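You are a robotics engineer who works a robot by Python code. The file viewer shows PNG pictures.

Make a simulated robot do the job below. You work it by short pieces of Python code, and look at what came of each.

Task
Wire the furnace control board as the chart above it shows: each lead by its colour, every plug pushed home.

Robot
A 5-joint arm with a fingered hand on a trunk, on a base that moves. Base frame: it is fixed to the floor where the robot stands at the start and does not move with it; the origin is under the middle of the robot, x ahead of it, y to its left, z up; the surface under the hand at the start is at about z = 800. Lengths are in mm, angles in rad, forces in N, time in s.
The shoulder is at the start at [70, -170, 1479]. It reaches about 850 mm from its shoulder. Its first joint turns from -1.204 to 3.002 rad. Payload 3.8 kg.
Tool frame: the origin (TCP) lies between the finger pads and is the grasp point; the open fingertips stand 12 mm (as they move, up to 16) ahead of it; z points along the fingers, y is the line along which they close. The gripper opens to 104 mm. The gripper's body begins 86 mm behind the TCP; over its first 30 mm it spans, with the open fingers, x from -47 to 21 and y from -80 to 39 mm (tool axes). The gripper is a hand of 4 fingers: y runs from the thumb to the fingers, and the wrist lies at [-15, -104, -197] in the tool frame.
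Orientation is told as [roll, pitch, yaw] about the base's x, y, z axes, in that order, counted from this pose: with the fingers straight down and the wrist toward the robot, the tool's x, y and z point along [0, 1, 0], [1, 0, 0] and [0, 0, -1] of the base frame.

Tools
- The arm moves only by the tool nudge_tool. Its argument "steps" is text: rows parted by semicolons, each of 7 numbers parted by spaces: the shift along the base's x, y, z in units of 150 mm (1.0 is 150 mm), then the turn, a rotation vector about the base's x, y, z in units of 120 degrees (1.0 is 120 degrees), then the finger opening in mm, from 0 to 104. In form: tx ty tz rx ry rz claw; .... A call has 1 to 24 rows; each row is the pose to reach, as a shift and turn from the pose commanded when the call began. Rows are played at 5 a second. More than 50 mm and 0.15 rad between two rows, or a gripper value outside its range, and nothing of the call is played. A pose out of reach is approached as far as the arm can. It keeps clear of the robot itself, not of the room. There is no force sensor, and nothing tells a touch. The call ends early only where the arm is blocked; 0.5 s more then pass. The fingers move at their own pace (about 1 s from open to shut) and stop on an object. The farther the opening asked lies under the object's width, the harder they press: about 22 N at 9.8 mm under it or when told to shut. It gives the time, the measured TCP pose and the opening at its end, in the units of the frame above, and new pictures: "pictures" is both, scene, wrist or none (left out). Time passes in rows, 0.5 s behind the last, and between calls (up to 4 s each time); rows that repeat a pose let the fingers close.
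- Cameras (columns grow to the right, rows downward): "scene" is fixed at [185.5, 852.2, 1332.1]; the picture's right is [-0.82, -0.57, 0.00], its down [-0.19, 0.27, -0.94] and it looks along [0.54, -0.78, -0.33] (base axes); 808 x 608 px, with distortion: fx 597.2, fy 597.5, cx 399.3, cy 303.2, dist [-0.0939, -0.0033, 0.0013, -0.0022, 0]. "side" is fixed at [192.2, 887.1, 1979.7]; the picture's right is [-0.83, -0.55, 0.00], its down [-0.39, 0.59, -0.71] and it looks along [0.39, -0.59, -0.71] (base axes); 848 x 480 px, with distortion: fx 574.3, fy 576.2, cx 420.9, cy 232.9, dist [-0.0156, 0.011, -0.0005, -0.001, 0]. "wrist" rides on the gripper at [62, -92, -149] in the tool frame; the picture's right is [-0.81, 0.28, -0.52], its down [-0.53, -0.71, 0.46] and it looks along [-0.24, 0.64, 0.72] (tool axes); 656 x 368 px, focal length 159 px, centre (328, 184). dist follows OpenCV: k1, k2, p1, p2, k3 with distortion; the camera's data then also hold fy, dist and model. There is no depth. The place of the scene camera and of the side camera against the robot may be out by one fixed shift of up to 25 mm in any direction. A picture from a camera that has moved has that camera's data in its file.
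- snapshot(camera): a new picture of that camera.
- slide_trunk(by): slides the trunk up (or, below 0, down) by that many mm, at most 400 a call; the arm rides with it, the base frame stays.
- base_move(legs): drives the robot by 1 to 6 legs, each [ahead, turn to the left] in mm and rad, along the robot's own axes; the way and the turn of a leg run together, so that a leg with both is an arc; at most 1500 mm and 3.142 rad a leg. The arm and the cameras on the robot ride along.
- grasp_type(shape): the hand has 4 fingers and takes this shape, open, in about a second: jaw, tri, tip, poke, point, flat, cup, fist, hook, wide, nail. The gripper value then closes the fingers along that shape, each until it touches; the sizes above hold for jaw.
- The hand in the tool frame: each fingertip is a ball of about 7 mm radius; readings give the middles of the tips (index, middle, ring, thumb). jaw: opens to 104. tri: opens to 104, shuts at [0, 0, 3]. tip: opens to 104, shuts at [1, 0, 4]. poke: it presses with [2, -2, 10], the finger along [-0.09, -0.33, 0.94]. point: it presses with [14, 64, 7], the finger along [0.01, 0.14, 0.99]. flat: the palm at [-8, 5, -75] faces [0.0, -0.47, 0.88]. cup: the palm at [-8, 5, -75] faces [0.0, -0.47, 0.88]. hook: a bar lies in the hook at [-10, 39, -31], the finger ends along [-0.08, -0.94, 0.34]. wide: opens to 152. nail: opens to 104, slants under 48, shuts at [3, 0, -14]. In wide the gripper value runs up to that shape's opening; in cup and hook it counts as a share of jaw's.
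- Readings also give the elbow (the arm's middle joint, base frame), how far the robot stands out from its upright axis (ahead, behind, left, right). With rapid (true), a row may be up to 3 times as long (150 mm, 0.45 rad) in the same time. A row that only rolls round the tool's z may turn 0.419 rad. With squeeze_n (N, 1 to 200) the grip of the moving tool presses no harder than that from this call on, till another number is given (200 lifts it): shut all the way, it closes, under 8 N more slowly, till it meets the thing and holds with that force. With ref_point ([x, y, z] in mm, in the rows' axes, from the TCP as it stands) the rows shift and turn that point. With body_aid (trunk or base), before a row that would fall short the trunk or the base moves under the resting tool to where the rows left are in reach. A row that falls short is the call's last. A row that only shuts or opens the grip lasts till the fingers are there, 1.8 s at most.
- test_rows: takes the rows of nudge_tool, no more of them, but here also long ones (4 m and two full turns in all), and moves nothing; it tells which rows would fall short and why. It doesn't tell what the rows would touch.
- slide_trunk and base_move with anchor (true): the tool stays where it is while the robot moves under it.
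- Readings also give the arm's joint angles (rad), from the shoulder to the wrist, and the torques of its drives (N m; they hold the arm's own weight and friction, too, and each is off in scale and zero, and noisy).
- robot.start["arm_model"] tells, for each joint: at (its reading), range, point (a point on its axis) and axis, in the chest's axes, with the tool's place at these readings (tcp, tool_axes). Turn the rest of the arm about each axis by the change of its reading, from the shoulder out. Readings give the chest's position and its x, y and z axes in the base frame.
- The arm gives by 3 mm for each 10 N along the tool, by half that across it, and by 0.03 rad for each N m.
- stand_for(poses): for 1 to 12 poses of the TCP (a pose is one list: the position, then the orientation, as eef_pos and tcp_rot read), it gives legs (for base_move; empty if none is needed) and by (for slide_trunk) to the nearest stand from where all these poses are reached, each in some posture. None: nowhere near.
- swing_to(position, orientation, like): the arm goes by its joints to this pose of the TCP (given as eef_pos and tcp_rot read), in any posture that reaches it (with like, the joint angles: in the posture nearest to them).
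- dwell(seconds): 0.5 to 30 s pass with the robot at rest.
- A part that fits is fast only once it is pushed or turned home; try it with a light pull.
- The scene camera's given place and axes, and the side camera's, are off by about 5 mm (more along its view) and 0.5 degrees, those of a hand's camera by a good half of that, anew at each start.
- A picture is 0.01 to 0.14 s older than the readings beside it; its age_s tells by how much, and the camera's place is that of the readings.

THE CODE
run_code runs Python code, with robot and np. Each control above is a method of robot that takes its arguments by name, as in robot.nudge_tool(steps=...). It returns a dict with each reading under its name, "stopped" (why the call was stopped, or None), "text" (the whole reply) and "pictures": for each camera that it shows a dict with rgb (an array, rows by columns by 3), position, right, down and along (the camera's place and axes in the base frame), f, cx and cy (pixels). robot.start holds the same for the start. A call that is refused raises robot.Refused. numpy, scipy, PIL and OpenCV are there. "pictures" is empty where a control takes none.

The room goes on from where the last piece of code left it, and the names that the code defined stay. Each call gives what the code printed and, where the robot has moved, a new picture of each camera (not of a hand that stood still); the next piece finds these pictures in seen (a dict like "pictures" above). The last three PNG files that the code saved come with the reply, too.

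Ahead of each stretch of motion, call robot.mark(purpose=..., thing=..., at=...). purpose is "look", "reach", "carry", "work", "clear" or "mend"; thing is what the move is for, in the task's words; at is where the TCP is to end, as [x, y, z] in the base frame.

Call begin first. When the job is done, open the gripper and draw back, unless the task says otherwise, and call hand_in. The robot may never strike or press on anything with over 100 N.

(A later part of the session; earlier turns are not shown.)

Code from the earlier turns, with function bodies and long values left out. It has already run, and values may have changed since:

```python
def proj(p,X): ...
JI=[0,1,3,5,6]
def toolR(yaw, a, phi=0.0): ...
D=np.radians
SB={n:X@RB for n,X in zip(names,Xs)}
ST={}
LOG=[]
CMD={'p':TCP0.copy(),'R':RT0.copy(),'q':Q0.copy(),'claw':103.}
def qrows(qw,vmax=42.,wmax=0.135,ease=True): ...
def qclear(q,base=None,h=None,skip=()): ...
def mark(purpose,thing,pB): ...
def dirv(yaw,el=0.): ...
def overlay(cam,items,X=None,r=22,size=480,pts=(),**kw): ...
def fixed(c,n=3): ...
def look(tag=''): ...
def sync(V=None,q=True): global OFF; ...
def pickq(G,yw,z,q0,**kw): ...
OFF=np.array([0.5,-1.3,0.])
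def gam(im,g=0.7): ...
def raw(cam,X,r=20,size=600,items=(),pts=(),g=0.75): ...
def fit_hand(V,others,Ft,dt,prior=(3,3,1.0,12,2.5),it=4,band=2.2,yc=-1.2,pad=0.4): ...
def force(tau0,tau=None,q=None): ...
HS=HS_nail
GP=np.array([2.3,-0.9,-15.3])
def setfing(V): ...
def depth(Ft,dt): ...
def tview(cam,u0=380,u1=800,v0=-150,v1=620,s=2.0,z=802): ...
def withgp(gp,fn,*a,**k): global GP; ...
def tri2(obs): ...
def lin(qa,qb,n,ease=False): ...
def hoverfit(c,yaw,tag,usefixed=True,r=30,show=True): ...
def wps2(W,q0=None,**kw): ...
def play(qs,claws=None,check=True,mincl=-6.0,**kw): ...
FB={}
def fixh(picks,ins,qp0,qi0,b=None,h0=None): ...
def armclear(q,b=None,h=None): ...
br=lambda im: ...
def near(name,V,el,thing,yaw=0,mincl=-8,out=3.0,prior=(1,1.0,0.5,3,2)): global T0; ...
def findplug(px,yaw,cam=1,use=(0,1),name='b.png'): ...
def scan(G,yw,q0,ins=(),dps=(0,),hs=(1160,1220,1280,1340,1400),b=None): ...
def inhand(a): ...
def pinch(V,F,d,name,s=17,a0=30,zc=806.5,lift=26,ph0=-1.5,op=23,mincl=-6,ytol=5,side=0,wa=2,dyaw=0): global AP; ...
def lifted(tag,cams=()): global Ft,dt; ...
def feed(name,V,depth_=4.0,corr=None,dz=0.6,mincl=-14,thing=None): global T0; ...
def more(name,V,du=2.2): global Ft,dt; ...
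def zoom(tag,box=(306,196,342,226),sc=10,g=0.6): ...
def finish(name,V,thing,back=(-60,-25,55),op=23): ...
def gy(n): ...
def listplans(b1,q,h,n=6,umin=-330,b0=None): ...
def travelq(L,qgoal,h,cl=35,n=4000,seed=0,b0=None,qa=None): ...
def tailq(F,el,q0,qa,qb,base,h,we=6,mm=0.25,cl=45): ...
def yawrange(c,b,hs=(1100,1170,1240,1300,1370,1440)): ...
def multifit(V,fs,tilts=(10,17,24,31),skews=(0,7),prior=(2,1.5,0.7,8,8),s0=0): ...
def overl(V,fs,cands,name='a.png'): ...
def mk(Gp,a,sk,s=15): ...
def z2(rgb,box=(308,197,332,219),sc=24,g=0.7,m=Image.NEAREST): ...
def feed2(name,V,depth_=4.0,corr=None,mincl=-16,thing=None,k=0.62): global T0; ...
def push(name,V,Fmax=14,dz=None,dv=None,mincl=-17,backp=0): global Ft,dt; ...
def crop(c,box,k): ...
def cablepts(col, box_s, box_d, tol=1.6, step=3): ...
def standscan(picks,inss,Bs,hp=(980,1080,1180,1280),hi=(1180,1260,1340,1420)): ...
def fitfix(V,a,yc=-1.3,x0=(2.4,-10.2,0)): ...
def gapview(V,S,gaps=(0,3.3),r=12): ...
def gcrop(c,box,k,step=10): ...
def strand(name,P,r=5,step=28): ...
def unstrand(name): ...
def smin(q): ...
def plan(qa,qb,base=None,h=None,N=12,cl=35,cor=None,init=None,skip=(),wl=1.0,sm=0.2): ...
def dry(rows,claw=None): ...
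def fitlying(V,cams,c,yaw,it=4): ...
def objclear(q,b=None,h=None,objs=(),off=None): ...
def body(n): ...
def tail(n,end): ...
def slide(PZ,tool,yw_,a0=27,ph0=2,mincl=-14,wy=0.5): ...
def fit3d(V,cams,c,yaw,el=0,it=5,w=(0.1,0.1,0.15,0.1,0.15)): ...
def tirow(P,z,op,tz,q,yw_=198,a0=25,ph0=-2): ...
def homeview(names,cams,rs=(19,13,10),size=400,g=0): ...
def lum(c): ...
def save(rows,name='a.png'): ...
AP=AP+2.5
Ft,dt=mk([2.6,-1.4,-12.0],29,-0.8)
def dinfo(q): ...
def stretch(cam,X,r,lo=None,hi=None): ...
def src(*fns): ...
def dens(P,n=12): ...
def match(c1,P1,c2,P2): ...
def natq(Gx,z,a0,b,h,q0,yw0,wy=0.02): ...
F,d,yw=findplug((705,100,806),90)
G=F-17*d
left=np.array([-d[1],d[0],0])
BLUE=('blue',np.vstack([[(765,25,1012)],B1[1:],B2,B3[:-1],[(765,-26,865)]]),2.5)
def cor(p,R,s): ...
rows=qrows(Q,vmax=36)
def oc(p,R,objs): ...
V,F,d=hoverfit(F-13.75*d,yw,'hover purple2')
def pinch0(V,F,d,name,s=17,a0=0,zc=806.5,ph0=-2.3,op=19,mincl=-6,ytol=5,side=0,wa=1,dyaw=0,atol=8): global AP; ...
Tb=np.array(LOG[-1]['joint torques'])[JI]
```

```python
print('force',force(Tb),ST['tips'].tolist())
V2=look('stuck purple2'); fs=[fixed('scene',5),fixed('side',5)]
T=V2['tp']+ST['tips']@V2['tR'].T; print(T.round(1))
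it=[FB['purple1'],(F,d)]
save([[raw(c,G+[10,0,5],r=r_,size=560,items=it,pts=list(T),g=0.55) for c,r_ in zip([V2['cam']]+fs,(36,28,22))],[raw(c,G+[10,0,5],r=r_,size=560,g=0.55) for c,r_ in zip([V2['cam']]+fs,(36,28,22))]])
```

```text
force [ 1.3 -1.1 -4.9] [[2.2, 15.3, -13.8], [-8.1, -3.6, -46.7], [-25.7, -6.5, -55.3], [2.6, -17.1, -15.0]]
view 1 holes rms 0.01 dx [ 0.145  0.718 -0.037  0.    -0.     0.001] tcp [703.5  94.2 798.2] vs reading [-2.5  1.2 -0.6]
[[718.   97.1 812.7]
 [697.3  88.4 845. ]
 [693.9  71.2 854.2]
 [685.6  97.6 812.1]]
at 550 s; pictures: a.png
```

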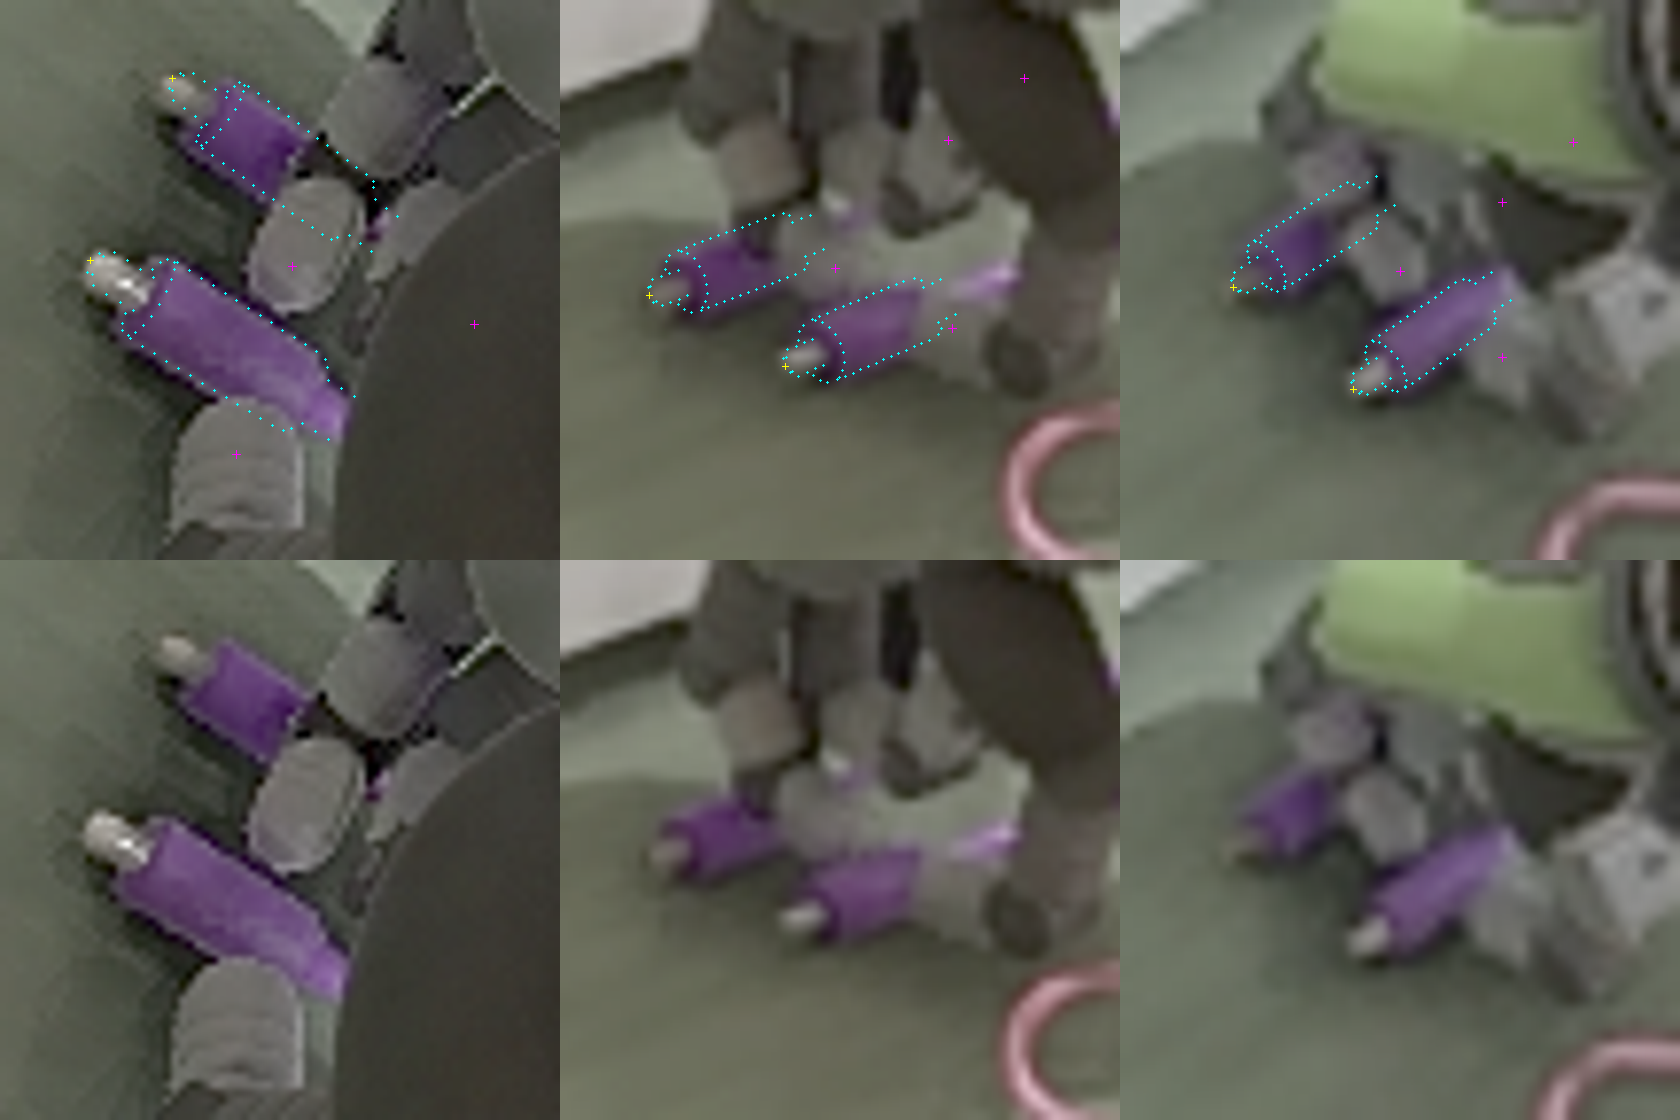

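```python
G0_=F-17.5*d+1.2*left
W=[(0.5,5.0),(2.0,7.0),(5.0,5.5),(8.0,2.5),(9.5,0.3)]
qs=[]; q=CMD['q']
for s_,dz in W:
    q,e,er=pickq(G0_+left*s_+d*0.3,yw+D(0.3*s_),806.5+dz,q,a0=0,wa=1,wy=1.5,ph0=-2.3); qs.append(q)
print(e,er,objclear(q,objs=[('pink',[(645,120,801.5),(655,100,801.5),(650,80,801.5)],2.5)],off=OFF))
mark('mend','purple lead: first plug',G0_+left*9.5)
play(qs)
print('force',force(Tb),ST['tips'].tolist())
V2=look('down purple2'); setfing(V2); fs=[fixed('scene',5),fixed('side',5)]
T=V2['tp']+ST['tips']@V2['tR'].T; print(T[[0,3]].round(1))
F,d=fitlying(V2,[V2['cam']]+fs,F-13.75*d+left*8,yw)
it=[FB['purple1'],(F,d)]
save([[raw(c,G+[0,0,5],r=r_,size=560,items=it,pts=list(T[[0,3]]),g=0.55) for c,r_ in zip([V2['cam']]+fs,(36,28,22))]])
```

```text
[-4.3 -1.2 -2.7] 0.0 [('pink', 0.1, 5)]
t 551.1 stop None | tcp [697.2  91.9 795.7] meas-cmd [-1.2 -0.3  1.6] [ 0.003 -0.001 -0.003] open 19.3 | base [  40.1 -181.8   71.7] h 1261.0 | q [ 0.178  0.668  1.381 -1.349  1.136] dq [-0.003  0.001  0.012 -0.01   0.004]
force [-0.6 -0.6  1. ] [[2.5, 16.4, -12.5], [-8.1, -3.6, -46.7], [-25.7, -6.5, -55.3], [1.9, -18.6, -14.7]]
view 1 holes rms 0.02 dx [ 0.196  0.729  0.14   0.    -0.     0.001] tcp [695.6  93.  795.1] vs reading [-1.6  1.1 -0.6]
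[[711.2  97.  808.1]
 [676.2  95.2 808.7]]
front [698.6 114.2 805.5] yaw 91.4
at 551 s; pictures: scene, wrist, side, a.png
```

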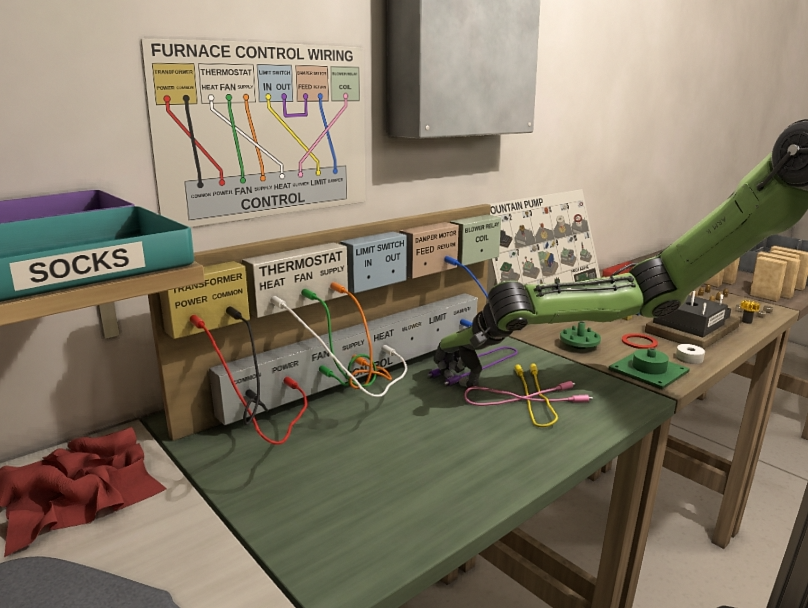

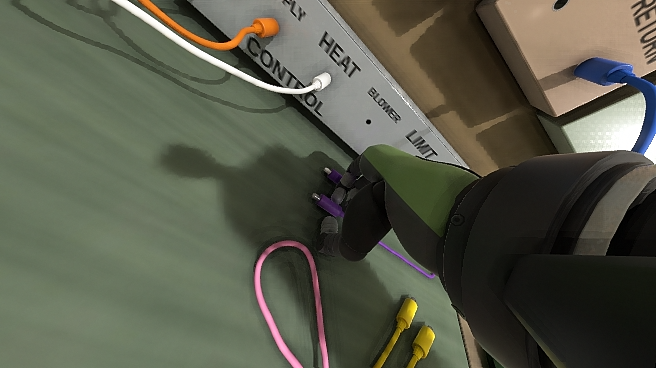

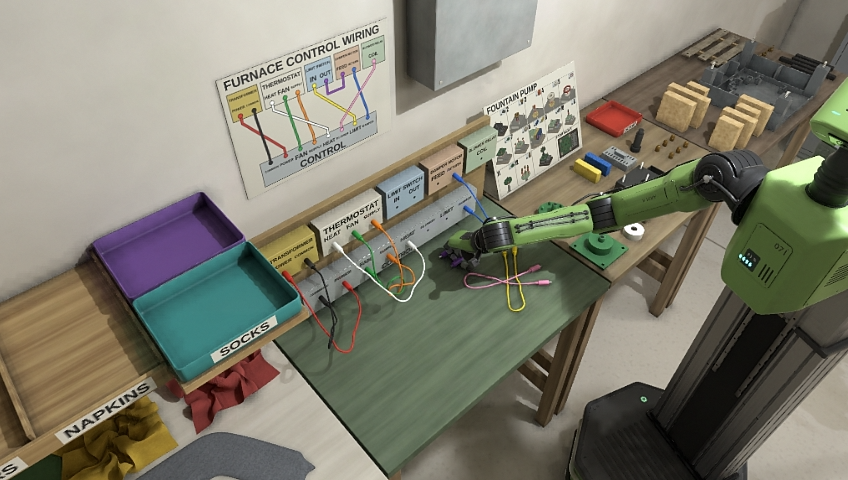

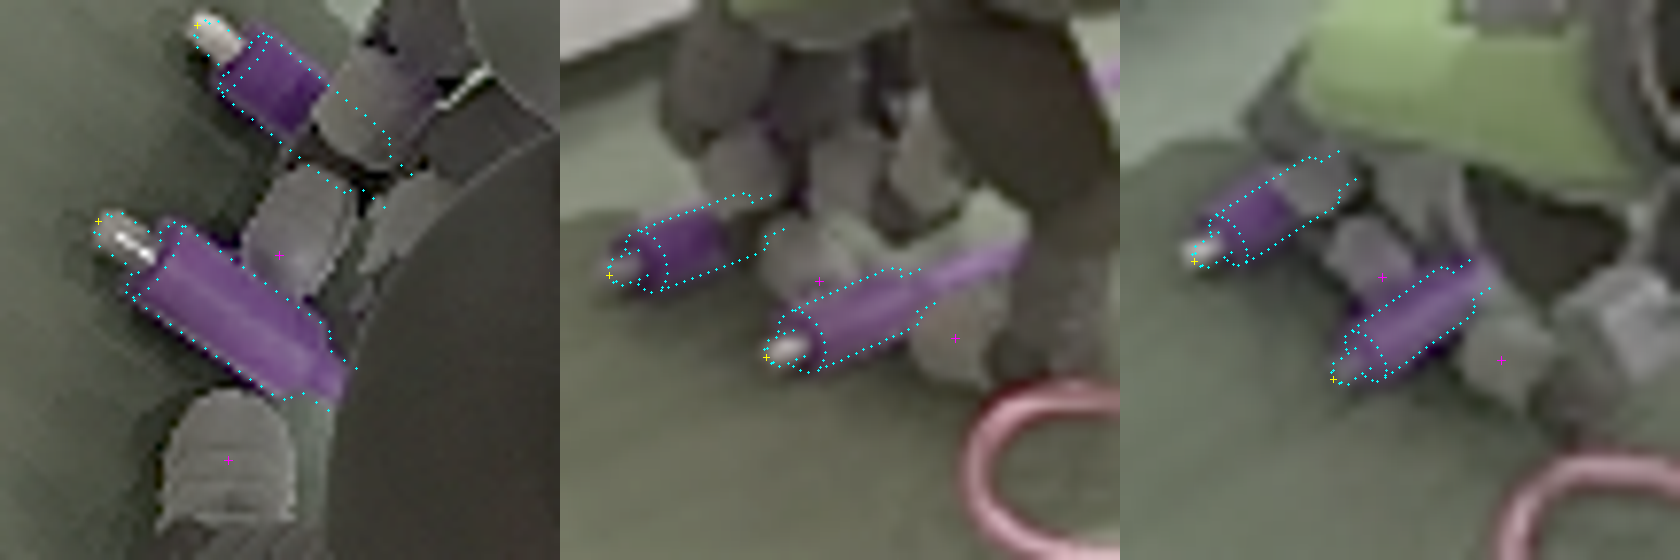

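```python
Gc=G0_+left*9.5+d*0.3
qb,e,er=pickq(Gc,yw+D(2.8),805.6,CMD['q'],a0=0,wa=1,wy=1.5,ph0=-2.3)
mark('reach','purple lead: first plug',Gc)
play([qb,qb],0,squeeze_n=5); AP=e[0]
print('force',force(Tb),ST['tips'].tolist())
V=lifted('pinched purple2',cams=(0,1)); print((V['tp']+ST['tips'][[0,3]]@V['tR'].T).round(1),(V['tp']+V['tR']@Ft).round(1),(V['tR']@dt).round(2))
```

```text
t 552.0 stop None | tcp [695.8  92.6 792.4] meas-cmd [-1.2  0.   0.3] [-0.002  0.002 -0.004] open 11.6 | base [  40.2 -181.7   71.7] h 1261.0 | q [ 0.176  0.665  1.379 -1.344  1.14 ] dq [-0.    -0.     0.008 -0.011  0.002]
force [ 1.2 -0.1 -1.4] [[2.8, 9.8, -14.0], [-7.7, -3.8, -48.5], [-24.9, -6.9, -56.1], [1.7, -15.3, -15.7]]
view 1 holes rms 0.03 dx [ 0.099  1.747 -0.456  0.     0.     0.001] tcp [693.3  93.1 793. ] vs reading [-2.5  0.5  0.6]
in hand: moved [ 4.7 -8.9 -4.8 11.3  0.8] sd [0.4 0.8 0.7 1.7 1.3] | s=-15 pt [  5.1  -5.8 -19.7] tilt 7.1 skew 0.8
pinch at s=-17.1, plug axis -5.2 mm beyond the tips
[[702.3  97.3 807.1]
 [677.2  95.3 807.8]] [686.2 114.  809.1] [-0.02  0.98 -0.19]
at 552 s; pictures: scene, wrist, side, a.png
```

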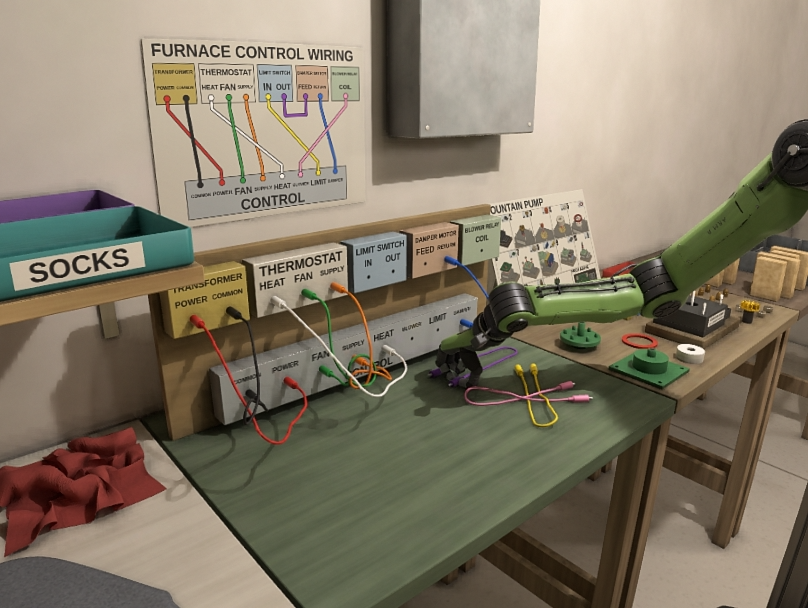

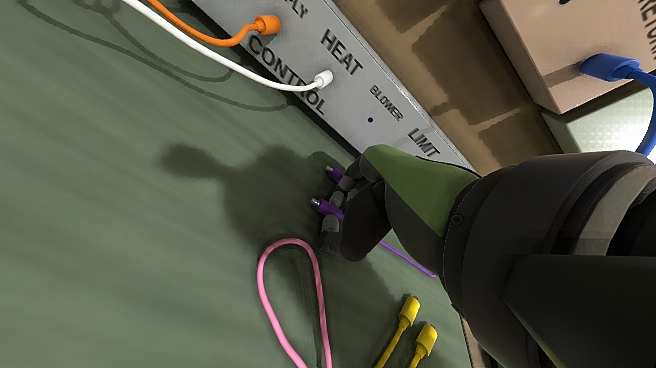

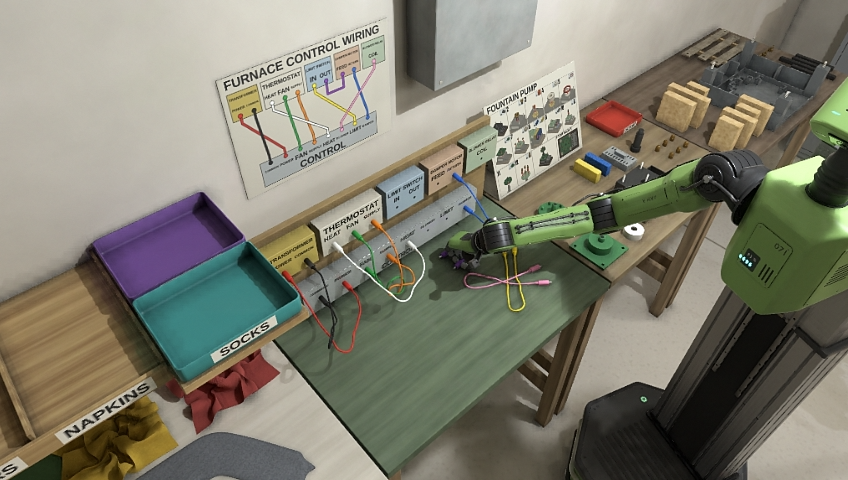

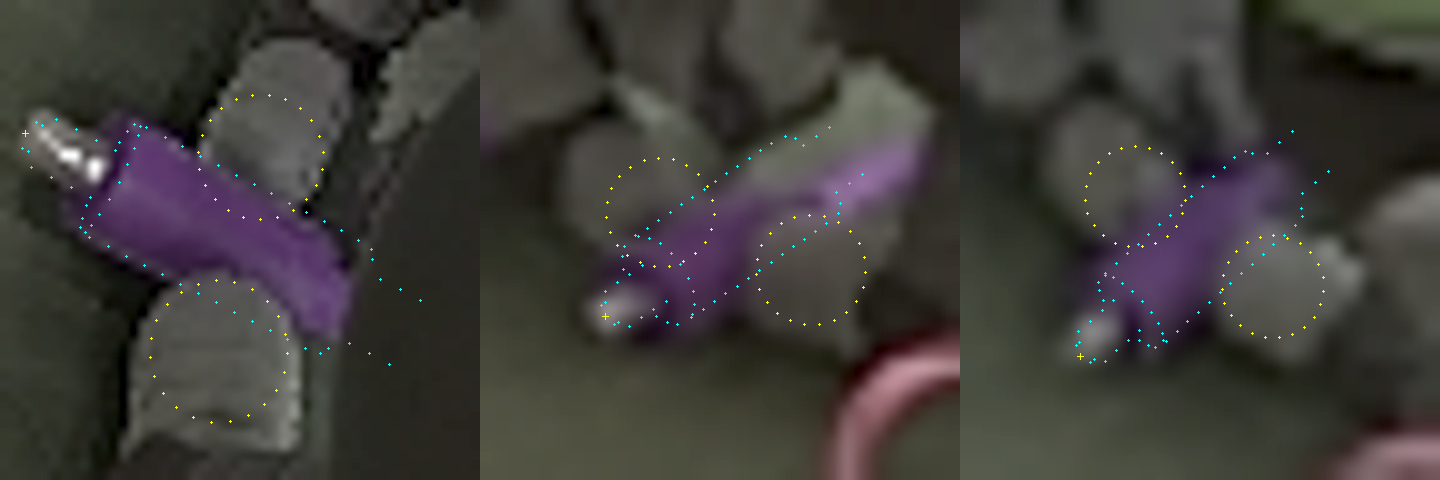

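```python
fs=[fixed('scene',5),fixed('side',5)]
F,d=fitlying(V,[V['cam']]+fs,[690,100],D(92))
T=V['tp']+ST['tips'][[0,3]]@V['tR'].T; print('tips along',((T-F)@d).round(1),'across',((T-F)@np.array([-d[1],d[0],0])).round(1),'z',T[:,2].round(1))
save([[raw(c,F-14*d,r=r_,size=480,items=[(F,d)],pts=list(T),g=0.55) for c,r_ in zip([V['cam']]+fs,(24,16,12))]])
Ft,dt=V['tR'].T@(F-V['tp']),V['tR'].T@d; print(Ft.round(1),dt.round(2))
sync(V); print(OFF.round(1))
GT=ST['tips'][[0,3]].mean(0); P0=V['tp']+V['tR']@GT; print(GT,P0.round(1))
qs=[];q=CMD['q']
for s_ in np.linspace(0,1,7)[1:]:
    tgt=P0+np.array([-28*s_**1.3,80*s_,0]); a_=-4+33*s_
    q,e,er=withgp(GT,pickq,tgt,D(88),807.8,q,a0=a_,wa=2,wy=0.02,ph0=-2.0); qs.append(q); print(q.round(2),e,er,qclear(q,skip=('table',))[0],objclear(q,objs=[body('purple1'),BLUE,('pink',[(600,133,801.5),(625,135,801.5),(645,120,801.5),(655,100,801.5),(650,80,801.5)],2.5)],off=OFF))
```

```text
front [688.7 114.1 805.5] yaw 97.9
tips along [-18.5 -17. ] across [-11.2  14. ] z [807.1 807.8]
[ 20.2  -3.1 -14.1] [ 0.99 -0.1  -0.07]
[-2.4  0.3 -0.8]
[  2.25  -2.75 -14.85] [689.8  96.3 807.5]
[ 0.2   0.65  1.37 -1.34  1.26] [ 1.5 -1.5 -2. ] 0.0 (20.6, 32, 'blue#14') [('purple1', 8.2, 0), ('blue', 39.3, 28), ('pink', 1.5, 5)]
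[ 0.19  0.64  1.38 -1.3   1.36] [ 7.  -3.7 -2. ] 0.0 (22.6, 32, 'blue#14') [('purple1', 13.1, 10), ('blue', 42.4, 28), ('pink', 2.3, 5)]
[ 0.17  0.63  1.4  -1.23  1.43] [12.5 -4.4 -2. ] 0.0 (23.8, 32, 'blue#14') [('purple1', 17.4, 10), ('blue', 44.5, 28), ('pink', 6.7, 5)]
[ 0.14  0.62  1.42 -1.15  1.5 ] [18.  -4.1 -2. ] 0.0 (24.3, 32, 'blue#14') [('purple1', 25.7, 10), ('blue', 44.2, 29), ('pink', 12.2, 5)]
[ 0.12  0.61  1.42 -1.05  1.55] [23.5 -3.  -2. ] 0.0 (21.5, 29, 'blue#14') [('purple1', 35.1, 14), ('blue', 41.2, 29), ('pink', 19.2, 5)]
[ 0.1   0.61  1.42 -0.94  1.6 ] [29.  -1.3 -2. ] 0.0 (16.4, 2, 'white#18') [('purple1', 43.2, 14), ('blue', 38.1, 29), ('pink', 20.4, 16)]
at 552 s; pictures: a.png
```

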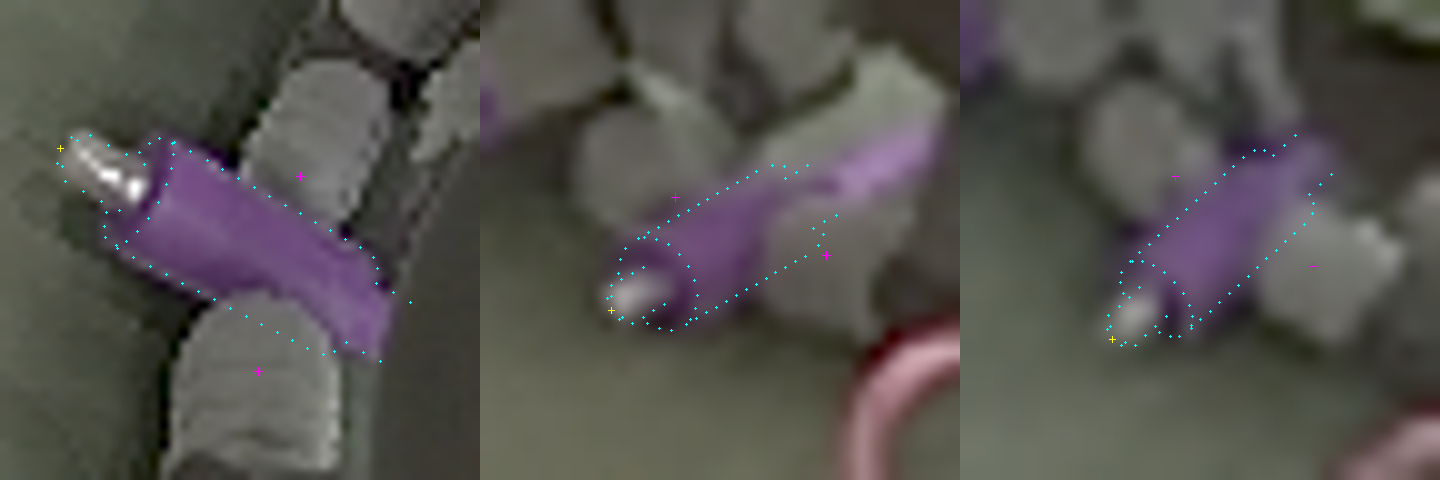

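```python
qs=[];q=CMD['q']
for s_ in [0.08,0.22,0.38,0.55,0.72,0.88,1.0]:
    tgt=P0+np.array([-32*s_**1.4,78*s_,0]); a_=-4+35*s_
    q,e,er=withgp(GT,pickq,tgt,D(88),808.2,q,a0=a_,wa=2,wy=0.02,ph0=-2.0); qs.append(q)
print(e,qclear(q))
mark('carry','purple lead: first plug to LIMIT SWITCH OUT',SB['L_OUT']-[38,0,9])
play(qs,0,squeeze_n=5); AP=30
V=look('tilted purple2'); setfing(V); fs=[fixed('scene',5),fixed('side',5)]
T=V['tp']+ST['tips'][[0,3]]@V['tR'].T; print(ST['tips'][[0,3]].tolist(),T.round(1))
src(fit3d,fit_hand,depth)
Ft,dt=fit_hand(V,fs,*mk([2.5,-1.5,-13],29,-3,s=17),prior=(3,2,1.5,10,6)); print(depth(Ft,dt))
save([[raw(c,T.mean(0),r=r_,size=480,items=[(V['tp']+V['tR']@Ft,V['tR']@dt)],pts=list(T),g=0.55) for c,r_ in zip([V['cam']]+fs,(24,16,12))]])
```

```text
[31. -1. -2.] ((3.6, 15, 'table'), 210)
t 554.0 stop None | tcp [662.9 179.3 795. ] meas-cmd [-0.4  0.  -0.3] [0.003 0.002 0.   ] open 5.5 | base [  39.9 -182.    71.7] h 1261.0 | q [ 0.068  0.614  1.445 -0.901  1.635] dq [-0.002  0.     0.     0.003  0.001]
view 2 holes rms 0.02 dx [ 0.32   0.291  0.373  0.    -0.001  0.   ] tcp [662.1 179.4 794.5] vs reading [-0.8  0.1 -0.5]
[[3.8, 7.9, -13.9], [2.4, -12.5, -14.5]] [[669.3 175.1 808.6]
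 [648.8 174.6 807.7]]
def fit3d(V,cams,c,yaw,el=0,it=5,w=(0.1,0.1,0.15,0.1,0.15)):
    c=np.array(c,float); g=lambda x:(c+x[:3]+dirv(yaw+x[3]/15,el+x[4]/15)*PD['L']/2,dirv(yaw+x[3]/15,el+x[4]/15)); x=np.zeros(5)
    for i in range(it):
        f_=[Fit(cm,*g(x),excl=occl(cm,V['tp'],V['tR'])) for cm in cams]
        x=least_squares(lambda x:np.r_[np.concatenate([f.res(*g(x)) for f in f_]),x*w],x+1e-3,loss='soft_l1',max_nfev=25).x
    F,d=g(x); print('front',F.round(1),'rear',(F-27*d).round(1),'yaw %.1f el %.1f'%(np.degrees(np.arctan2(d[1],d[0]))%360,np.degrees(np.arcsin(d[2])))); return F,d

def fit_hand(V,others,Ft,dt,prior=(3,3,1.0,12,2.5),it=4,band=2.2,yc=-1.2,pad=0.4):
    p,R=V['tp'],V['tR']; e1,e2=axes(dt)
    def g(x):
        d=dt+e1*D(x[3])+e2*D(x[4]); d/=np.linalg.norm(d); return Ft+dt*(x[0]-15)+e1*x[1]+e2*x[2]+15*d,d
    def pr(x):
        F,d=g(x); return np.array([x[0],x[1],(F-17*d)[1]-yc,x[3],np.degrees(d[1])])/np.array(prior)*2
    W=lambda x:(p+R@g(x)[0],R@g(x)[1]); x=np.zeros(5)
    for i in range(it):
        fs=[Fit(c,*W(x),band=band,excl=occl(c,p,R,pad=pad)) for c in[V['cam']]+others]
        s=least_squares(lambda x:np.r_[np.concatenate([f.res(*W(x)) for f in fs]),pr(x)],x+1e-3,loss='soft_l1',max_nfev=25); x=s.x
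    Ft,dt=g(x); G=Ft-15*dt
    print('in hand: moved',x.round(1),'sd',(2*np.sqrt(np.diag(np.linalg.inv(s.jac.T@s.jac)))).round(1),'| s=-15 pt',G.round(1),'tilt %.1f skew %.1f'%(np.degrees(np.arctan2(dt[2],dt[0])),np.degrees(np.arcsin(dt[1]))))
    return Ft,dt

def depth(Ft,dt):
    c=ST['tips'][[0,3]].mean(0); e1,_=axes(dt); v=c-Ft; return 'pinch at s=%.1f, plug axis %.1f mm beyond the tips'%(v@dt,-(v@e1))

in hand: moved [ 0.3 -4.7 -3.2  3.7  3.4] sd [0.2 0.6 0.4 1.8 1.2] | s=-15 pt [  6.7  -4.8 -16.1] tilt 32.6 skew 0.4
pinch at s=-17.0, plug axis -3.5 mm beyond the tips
at 554 s; pictures: scene, wrist, side, a.png
```

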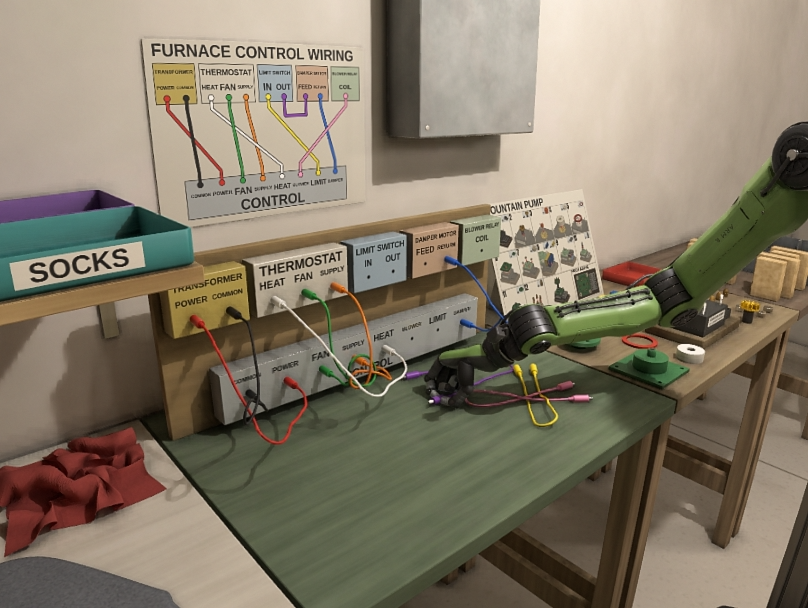

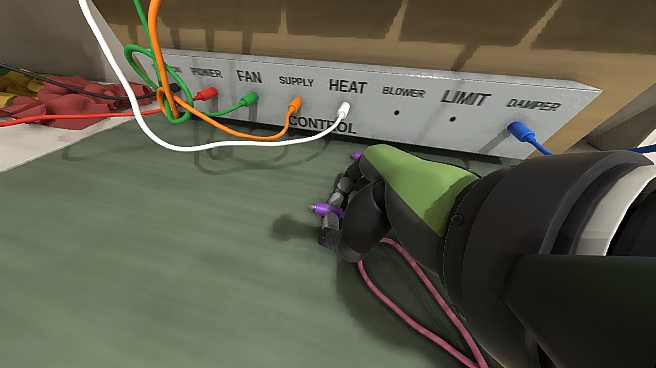

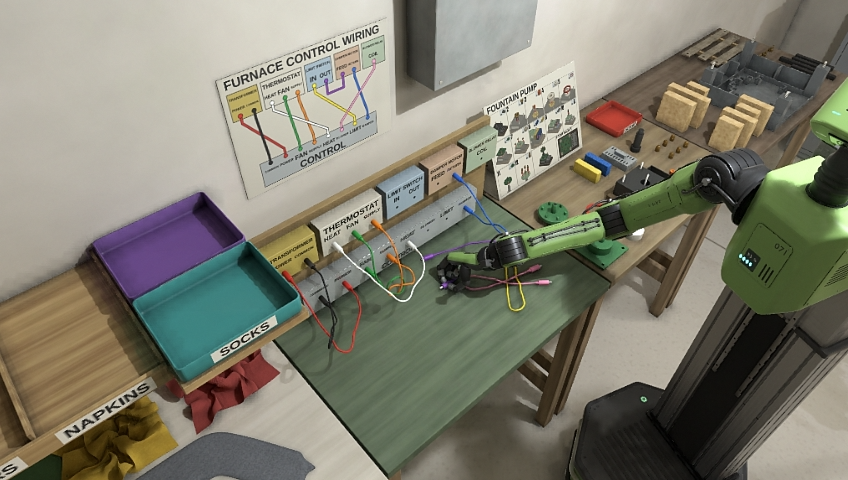

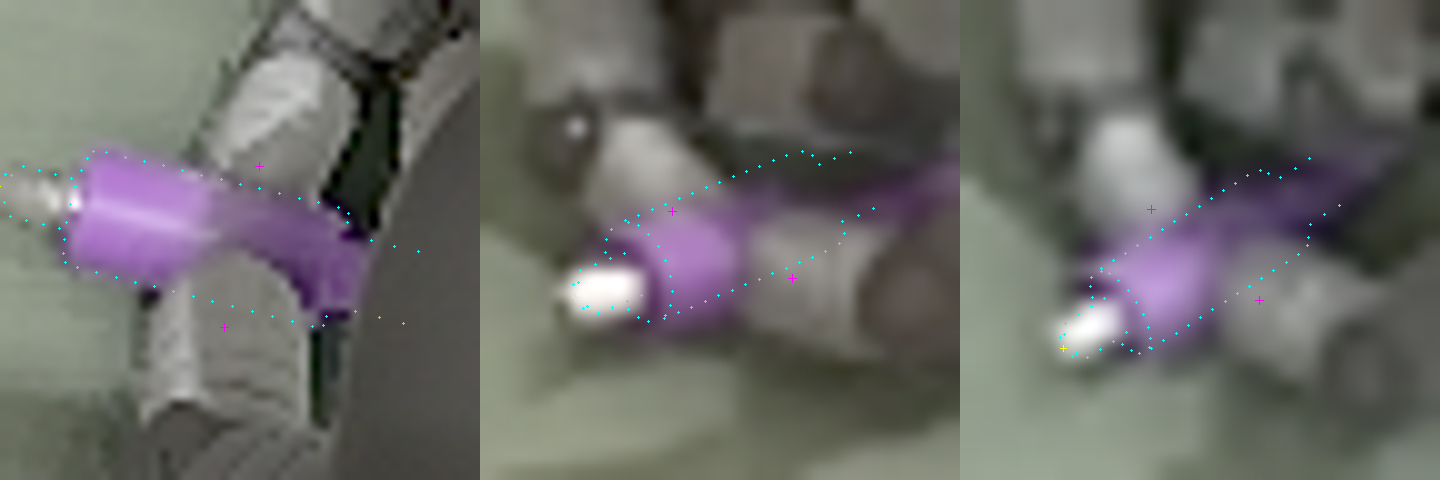

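```python
Fa,da=fit3d(V,fs,[659,178,806.5],D(88),D(3))
Fb,db=fit3d(V,[V['cam']]+fs,Fa-13.75*da,np.arctan2(da[1],da[0]),np.arcsin(da[2]))
save([[raw(c,T.mean(0)+[0,3,0],r=r_,size=480,items=[(Fb,db)],pts=list(T),g=0.55) for c,r_ in zip([V['cam']]+fs,(26,18,14))],[raw(c,T.mean(0)+[0,3,0],r=r_,size=480,g=0.55) for c,r_ in zip([V['cam']]+fs,(26,18,14))]])
Ft_,dt_=V['tR'].T@(Fb-V['tp']),V['tR'].T@db; print(Ft_.round(1),dt_.round(2),depth(Ft_,dt_),np.degrees(np.arctan2(dt_[2],dt_[0])))
```

```text
front [657.9 192.1 810.4] rear [658.9 165.2 809.2] yaw 92.2 el 2.6
front [657.8 190.4 811.4] rear [649.2 166.9 821.6] yaw 69.9 el -22.3
[18.  -4.2 -9. ] [0.56 0.26 0.79] pinch at s=-11.9, plug axis -9.2 mm beyond the tips 54.883171827808276
at 554 s; pictures: a.png
```

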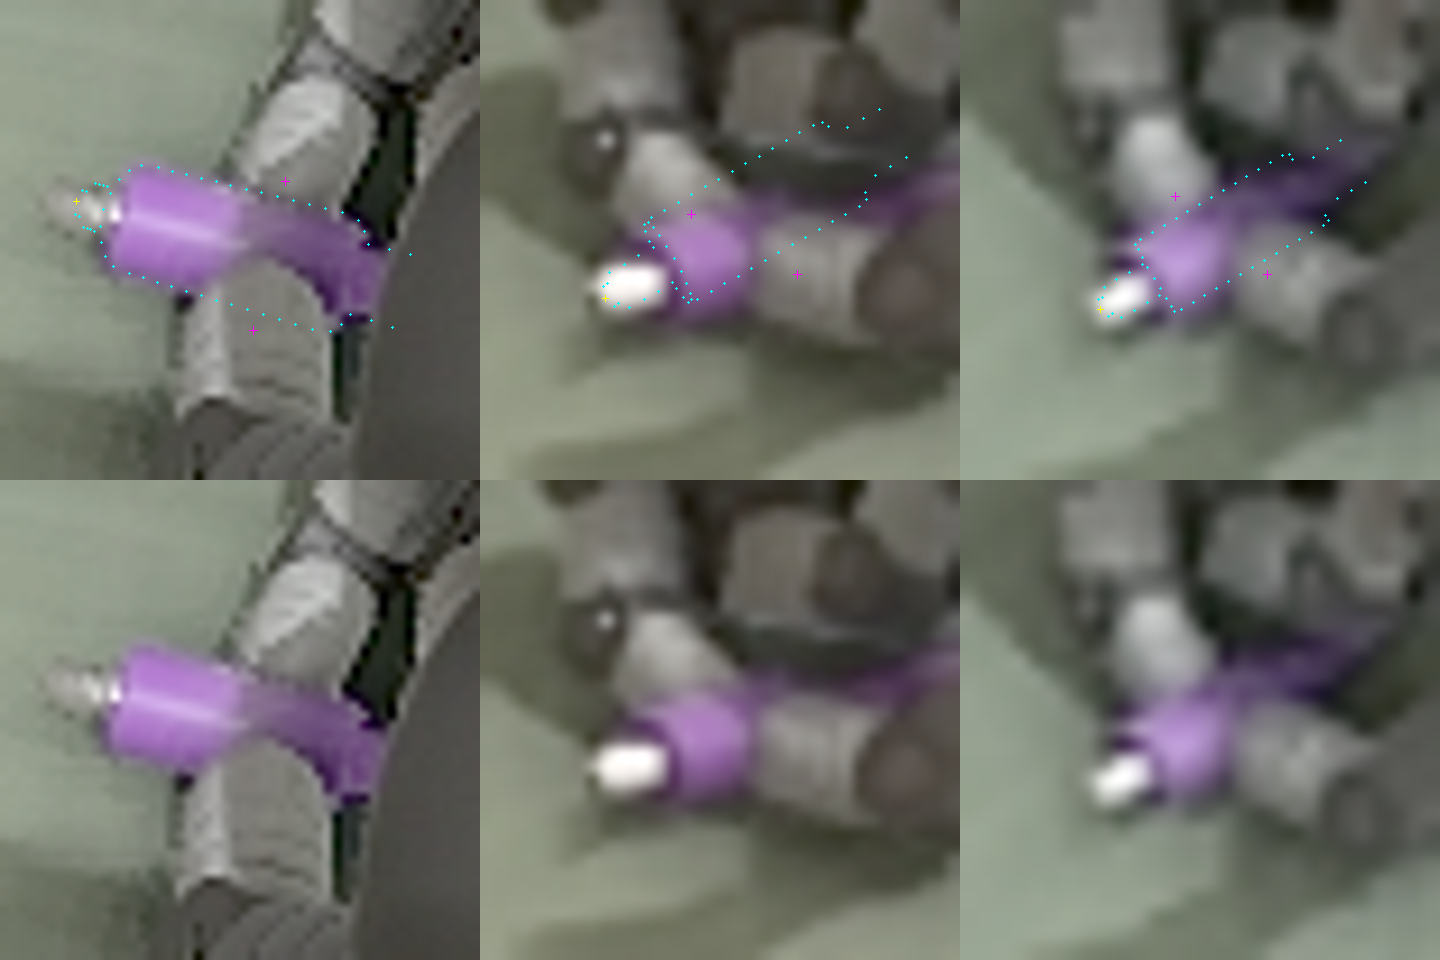

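```python
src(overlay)
def gc(c,X,r,k,g=0.6,step=5):
    u,v=proj(c,np.array(X,float))[0].round().astype(int); cc=dict(c); cc['rgb']=gam(c['rgb'],g); return gcrop(cc,(u-r,v-r,u+r,v+r),k,step)
X=T.mean(0)
save([[gc(V['cam'],X,30,10),gc(fs[0],X,20,15),gc(fs[1],X,15,20)]])
```

```text
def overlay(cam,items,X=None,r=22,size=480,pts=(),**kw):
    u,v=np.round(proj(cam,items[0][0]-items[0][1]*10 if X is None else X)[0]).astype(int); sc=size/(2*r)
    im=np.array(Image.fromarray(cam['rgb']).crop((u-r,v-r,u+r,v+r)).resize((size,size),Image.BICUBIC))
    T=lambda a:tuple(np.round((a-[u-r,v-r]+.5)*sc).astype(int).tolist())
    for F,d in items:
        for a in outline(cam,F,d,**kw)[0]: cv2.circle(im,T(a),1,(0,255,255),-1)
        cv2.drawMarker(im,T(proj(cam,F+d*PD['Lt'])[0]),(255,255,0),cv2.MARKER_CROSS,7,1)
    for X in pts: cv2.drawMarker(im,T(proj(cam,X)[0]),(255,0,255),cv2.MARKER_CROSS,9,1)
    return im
at 554 s; pictures: a.png
```

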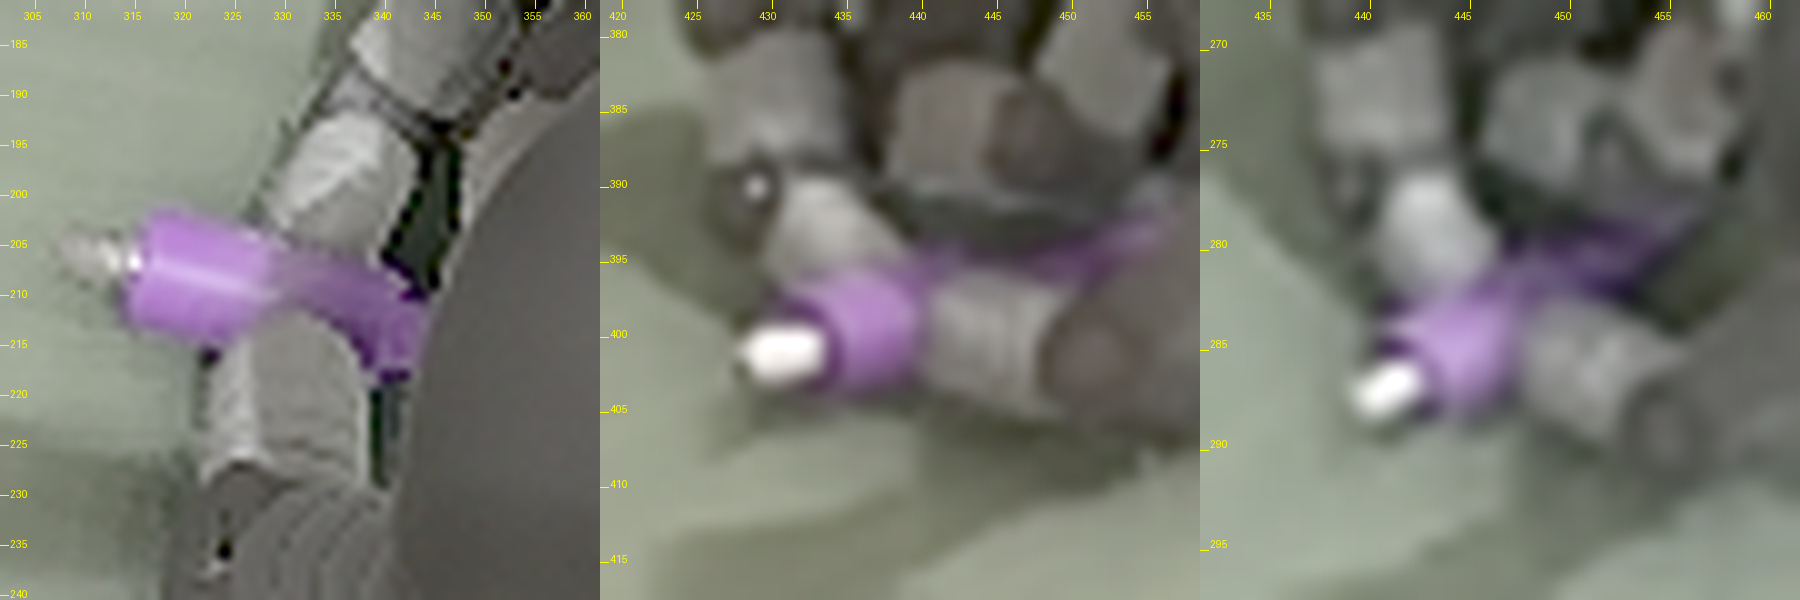

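```python
Xt,er=tri2([(V['cam'],np.array([309.8,205.7])),(fs[0],np.array([429.8,401.2])),(fs[1],np.array([440.3,287.2]))]); print('tip ball',Xt.round(1),er)
Xf,er=tri2([(V['cam'],np.array([316.3,207.3])),(fs[0],np.array([432.5,400.7])),(fs[1],np.array([442.2,286.0]))]); print('face',Xf.round(1),er)
for el in (4,9,14):
    d_=dirv(D(91),D(el)); F_=Xt-7.3*d_
    save([[raw(c,T.mean(0)+[0,3,0],r=r_,size=480,items=[(F_,d_)],g=0.55) for c,r_ in zip([V['cam']]+fs,(26,18,14))]],'e%d.png'%el); print(el,(F_-27*d_).round(1))
```

```text
tip ball [658.7 198.9 810.2] [0.2, 0.2, 0.2]
face [659.2 191.6 808.7] [0.3, 0.3, 0.3]
4 [659.3 164.7 807.9]
9 [659.2 165.  804.9]
14 [659.2 165.6 801.9]
at 554 s; pictures: e4.png, e9.png, e14.png
```

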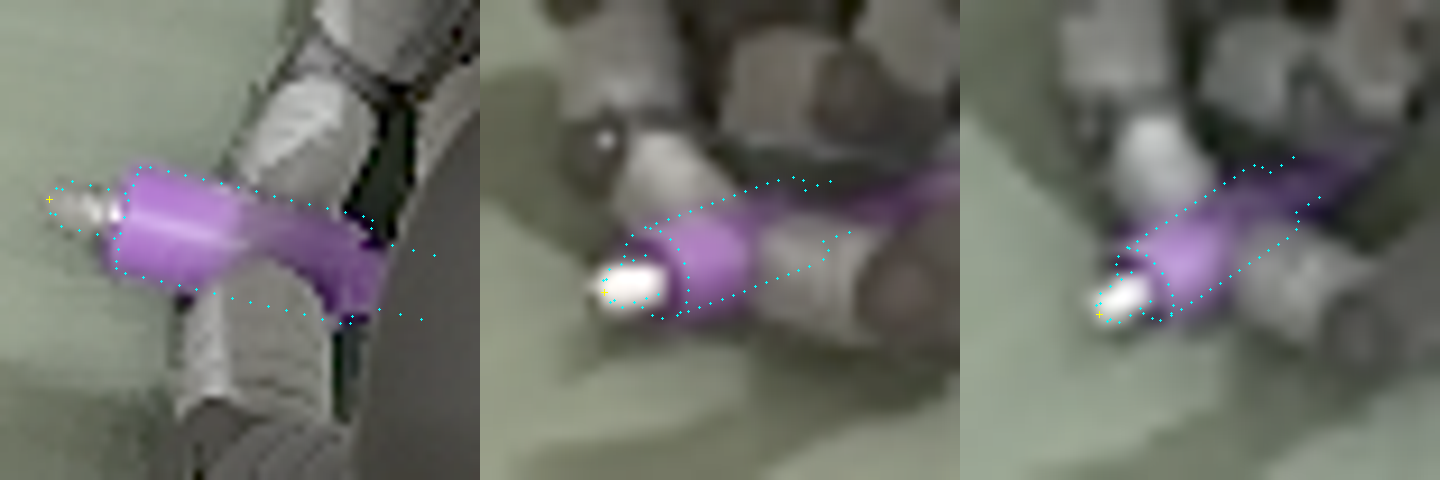

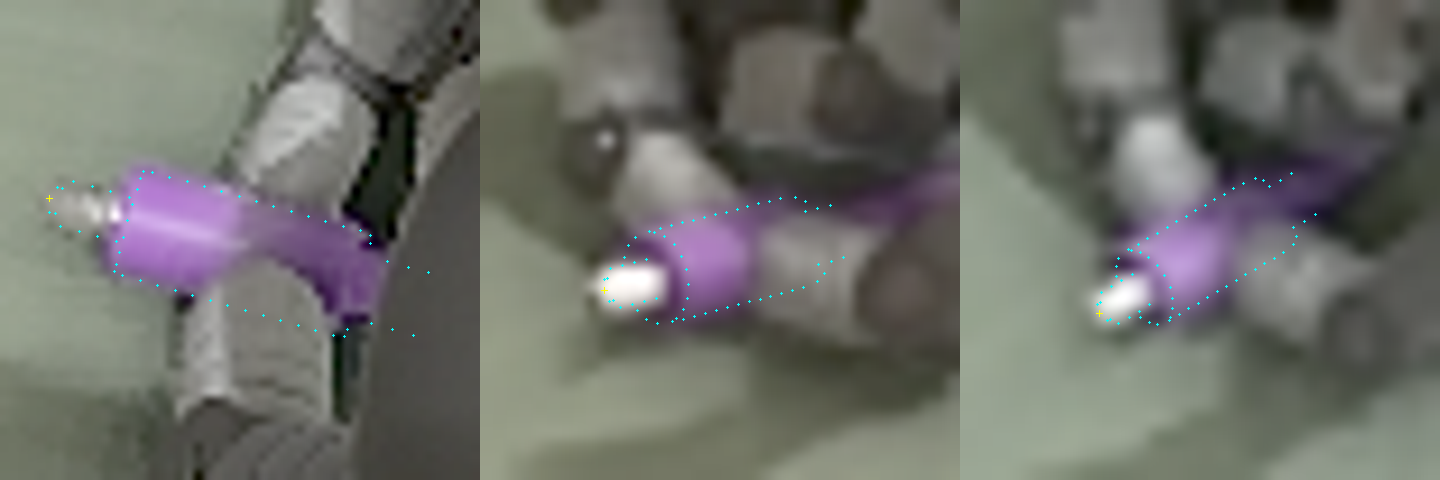

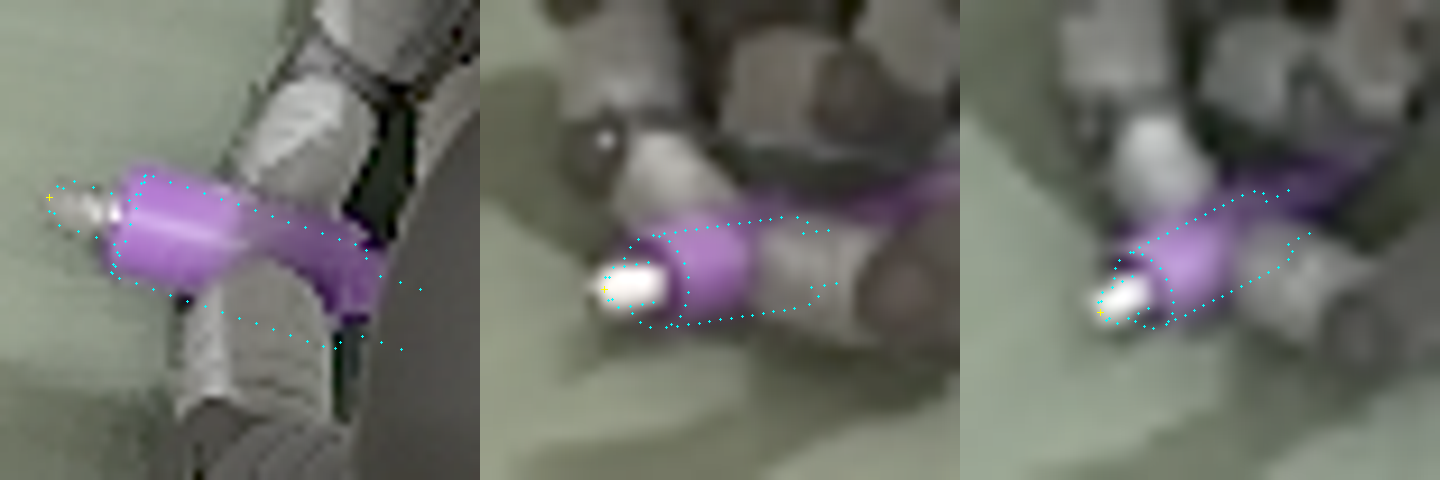

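```python
d_=dirv(D(91),D(7.5)); F_=Xt-7.3*d_; Ft,dt=V['tR'].T@(F_-V['tp']),V['tR'].T@d_; print(Ft.round(1),dt.round(2),depth(Ft,dt),np.degrees(np.arctan2(dt[2],dt[0])))
F1,d1,yw1=findplug((743,160,806),95,name='a.png')
save([[gam(tview(fs[1],380,810,-160,460,2.0),0.75)],[gam(tview(fs[0],380,810,-160,460,2.0),0.75)]],'b.png')
```

```text
[18.  -3.4 -6.5] [ 0.91 -0.06  0.4 ] pinch at s=-16.8, plug axis 1.1 mm beyond the tips 23.53867428971909
plug front [762.5 166.2 805.5] yaw 83.3
at 554 s; pictures: a.png, b.png
```

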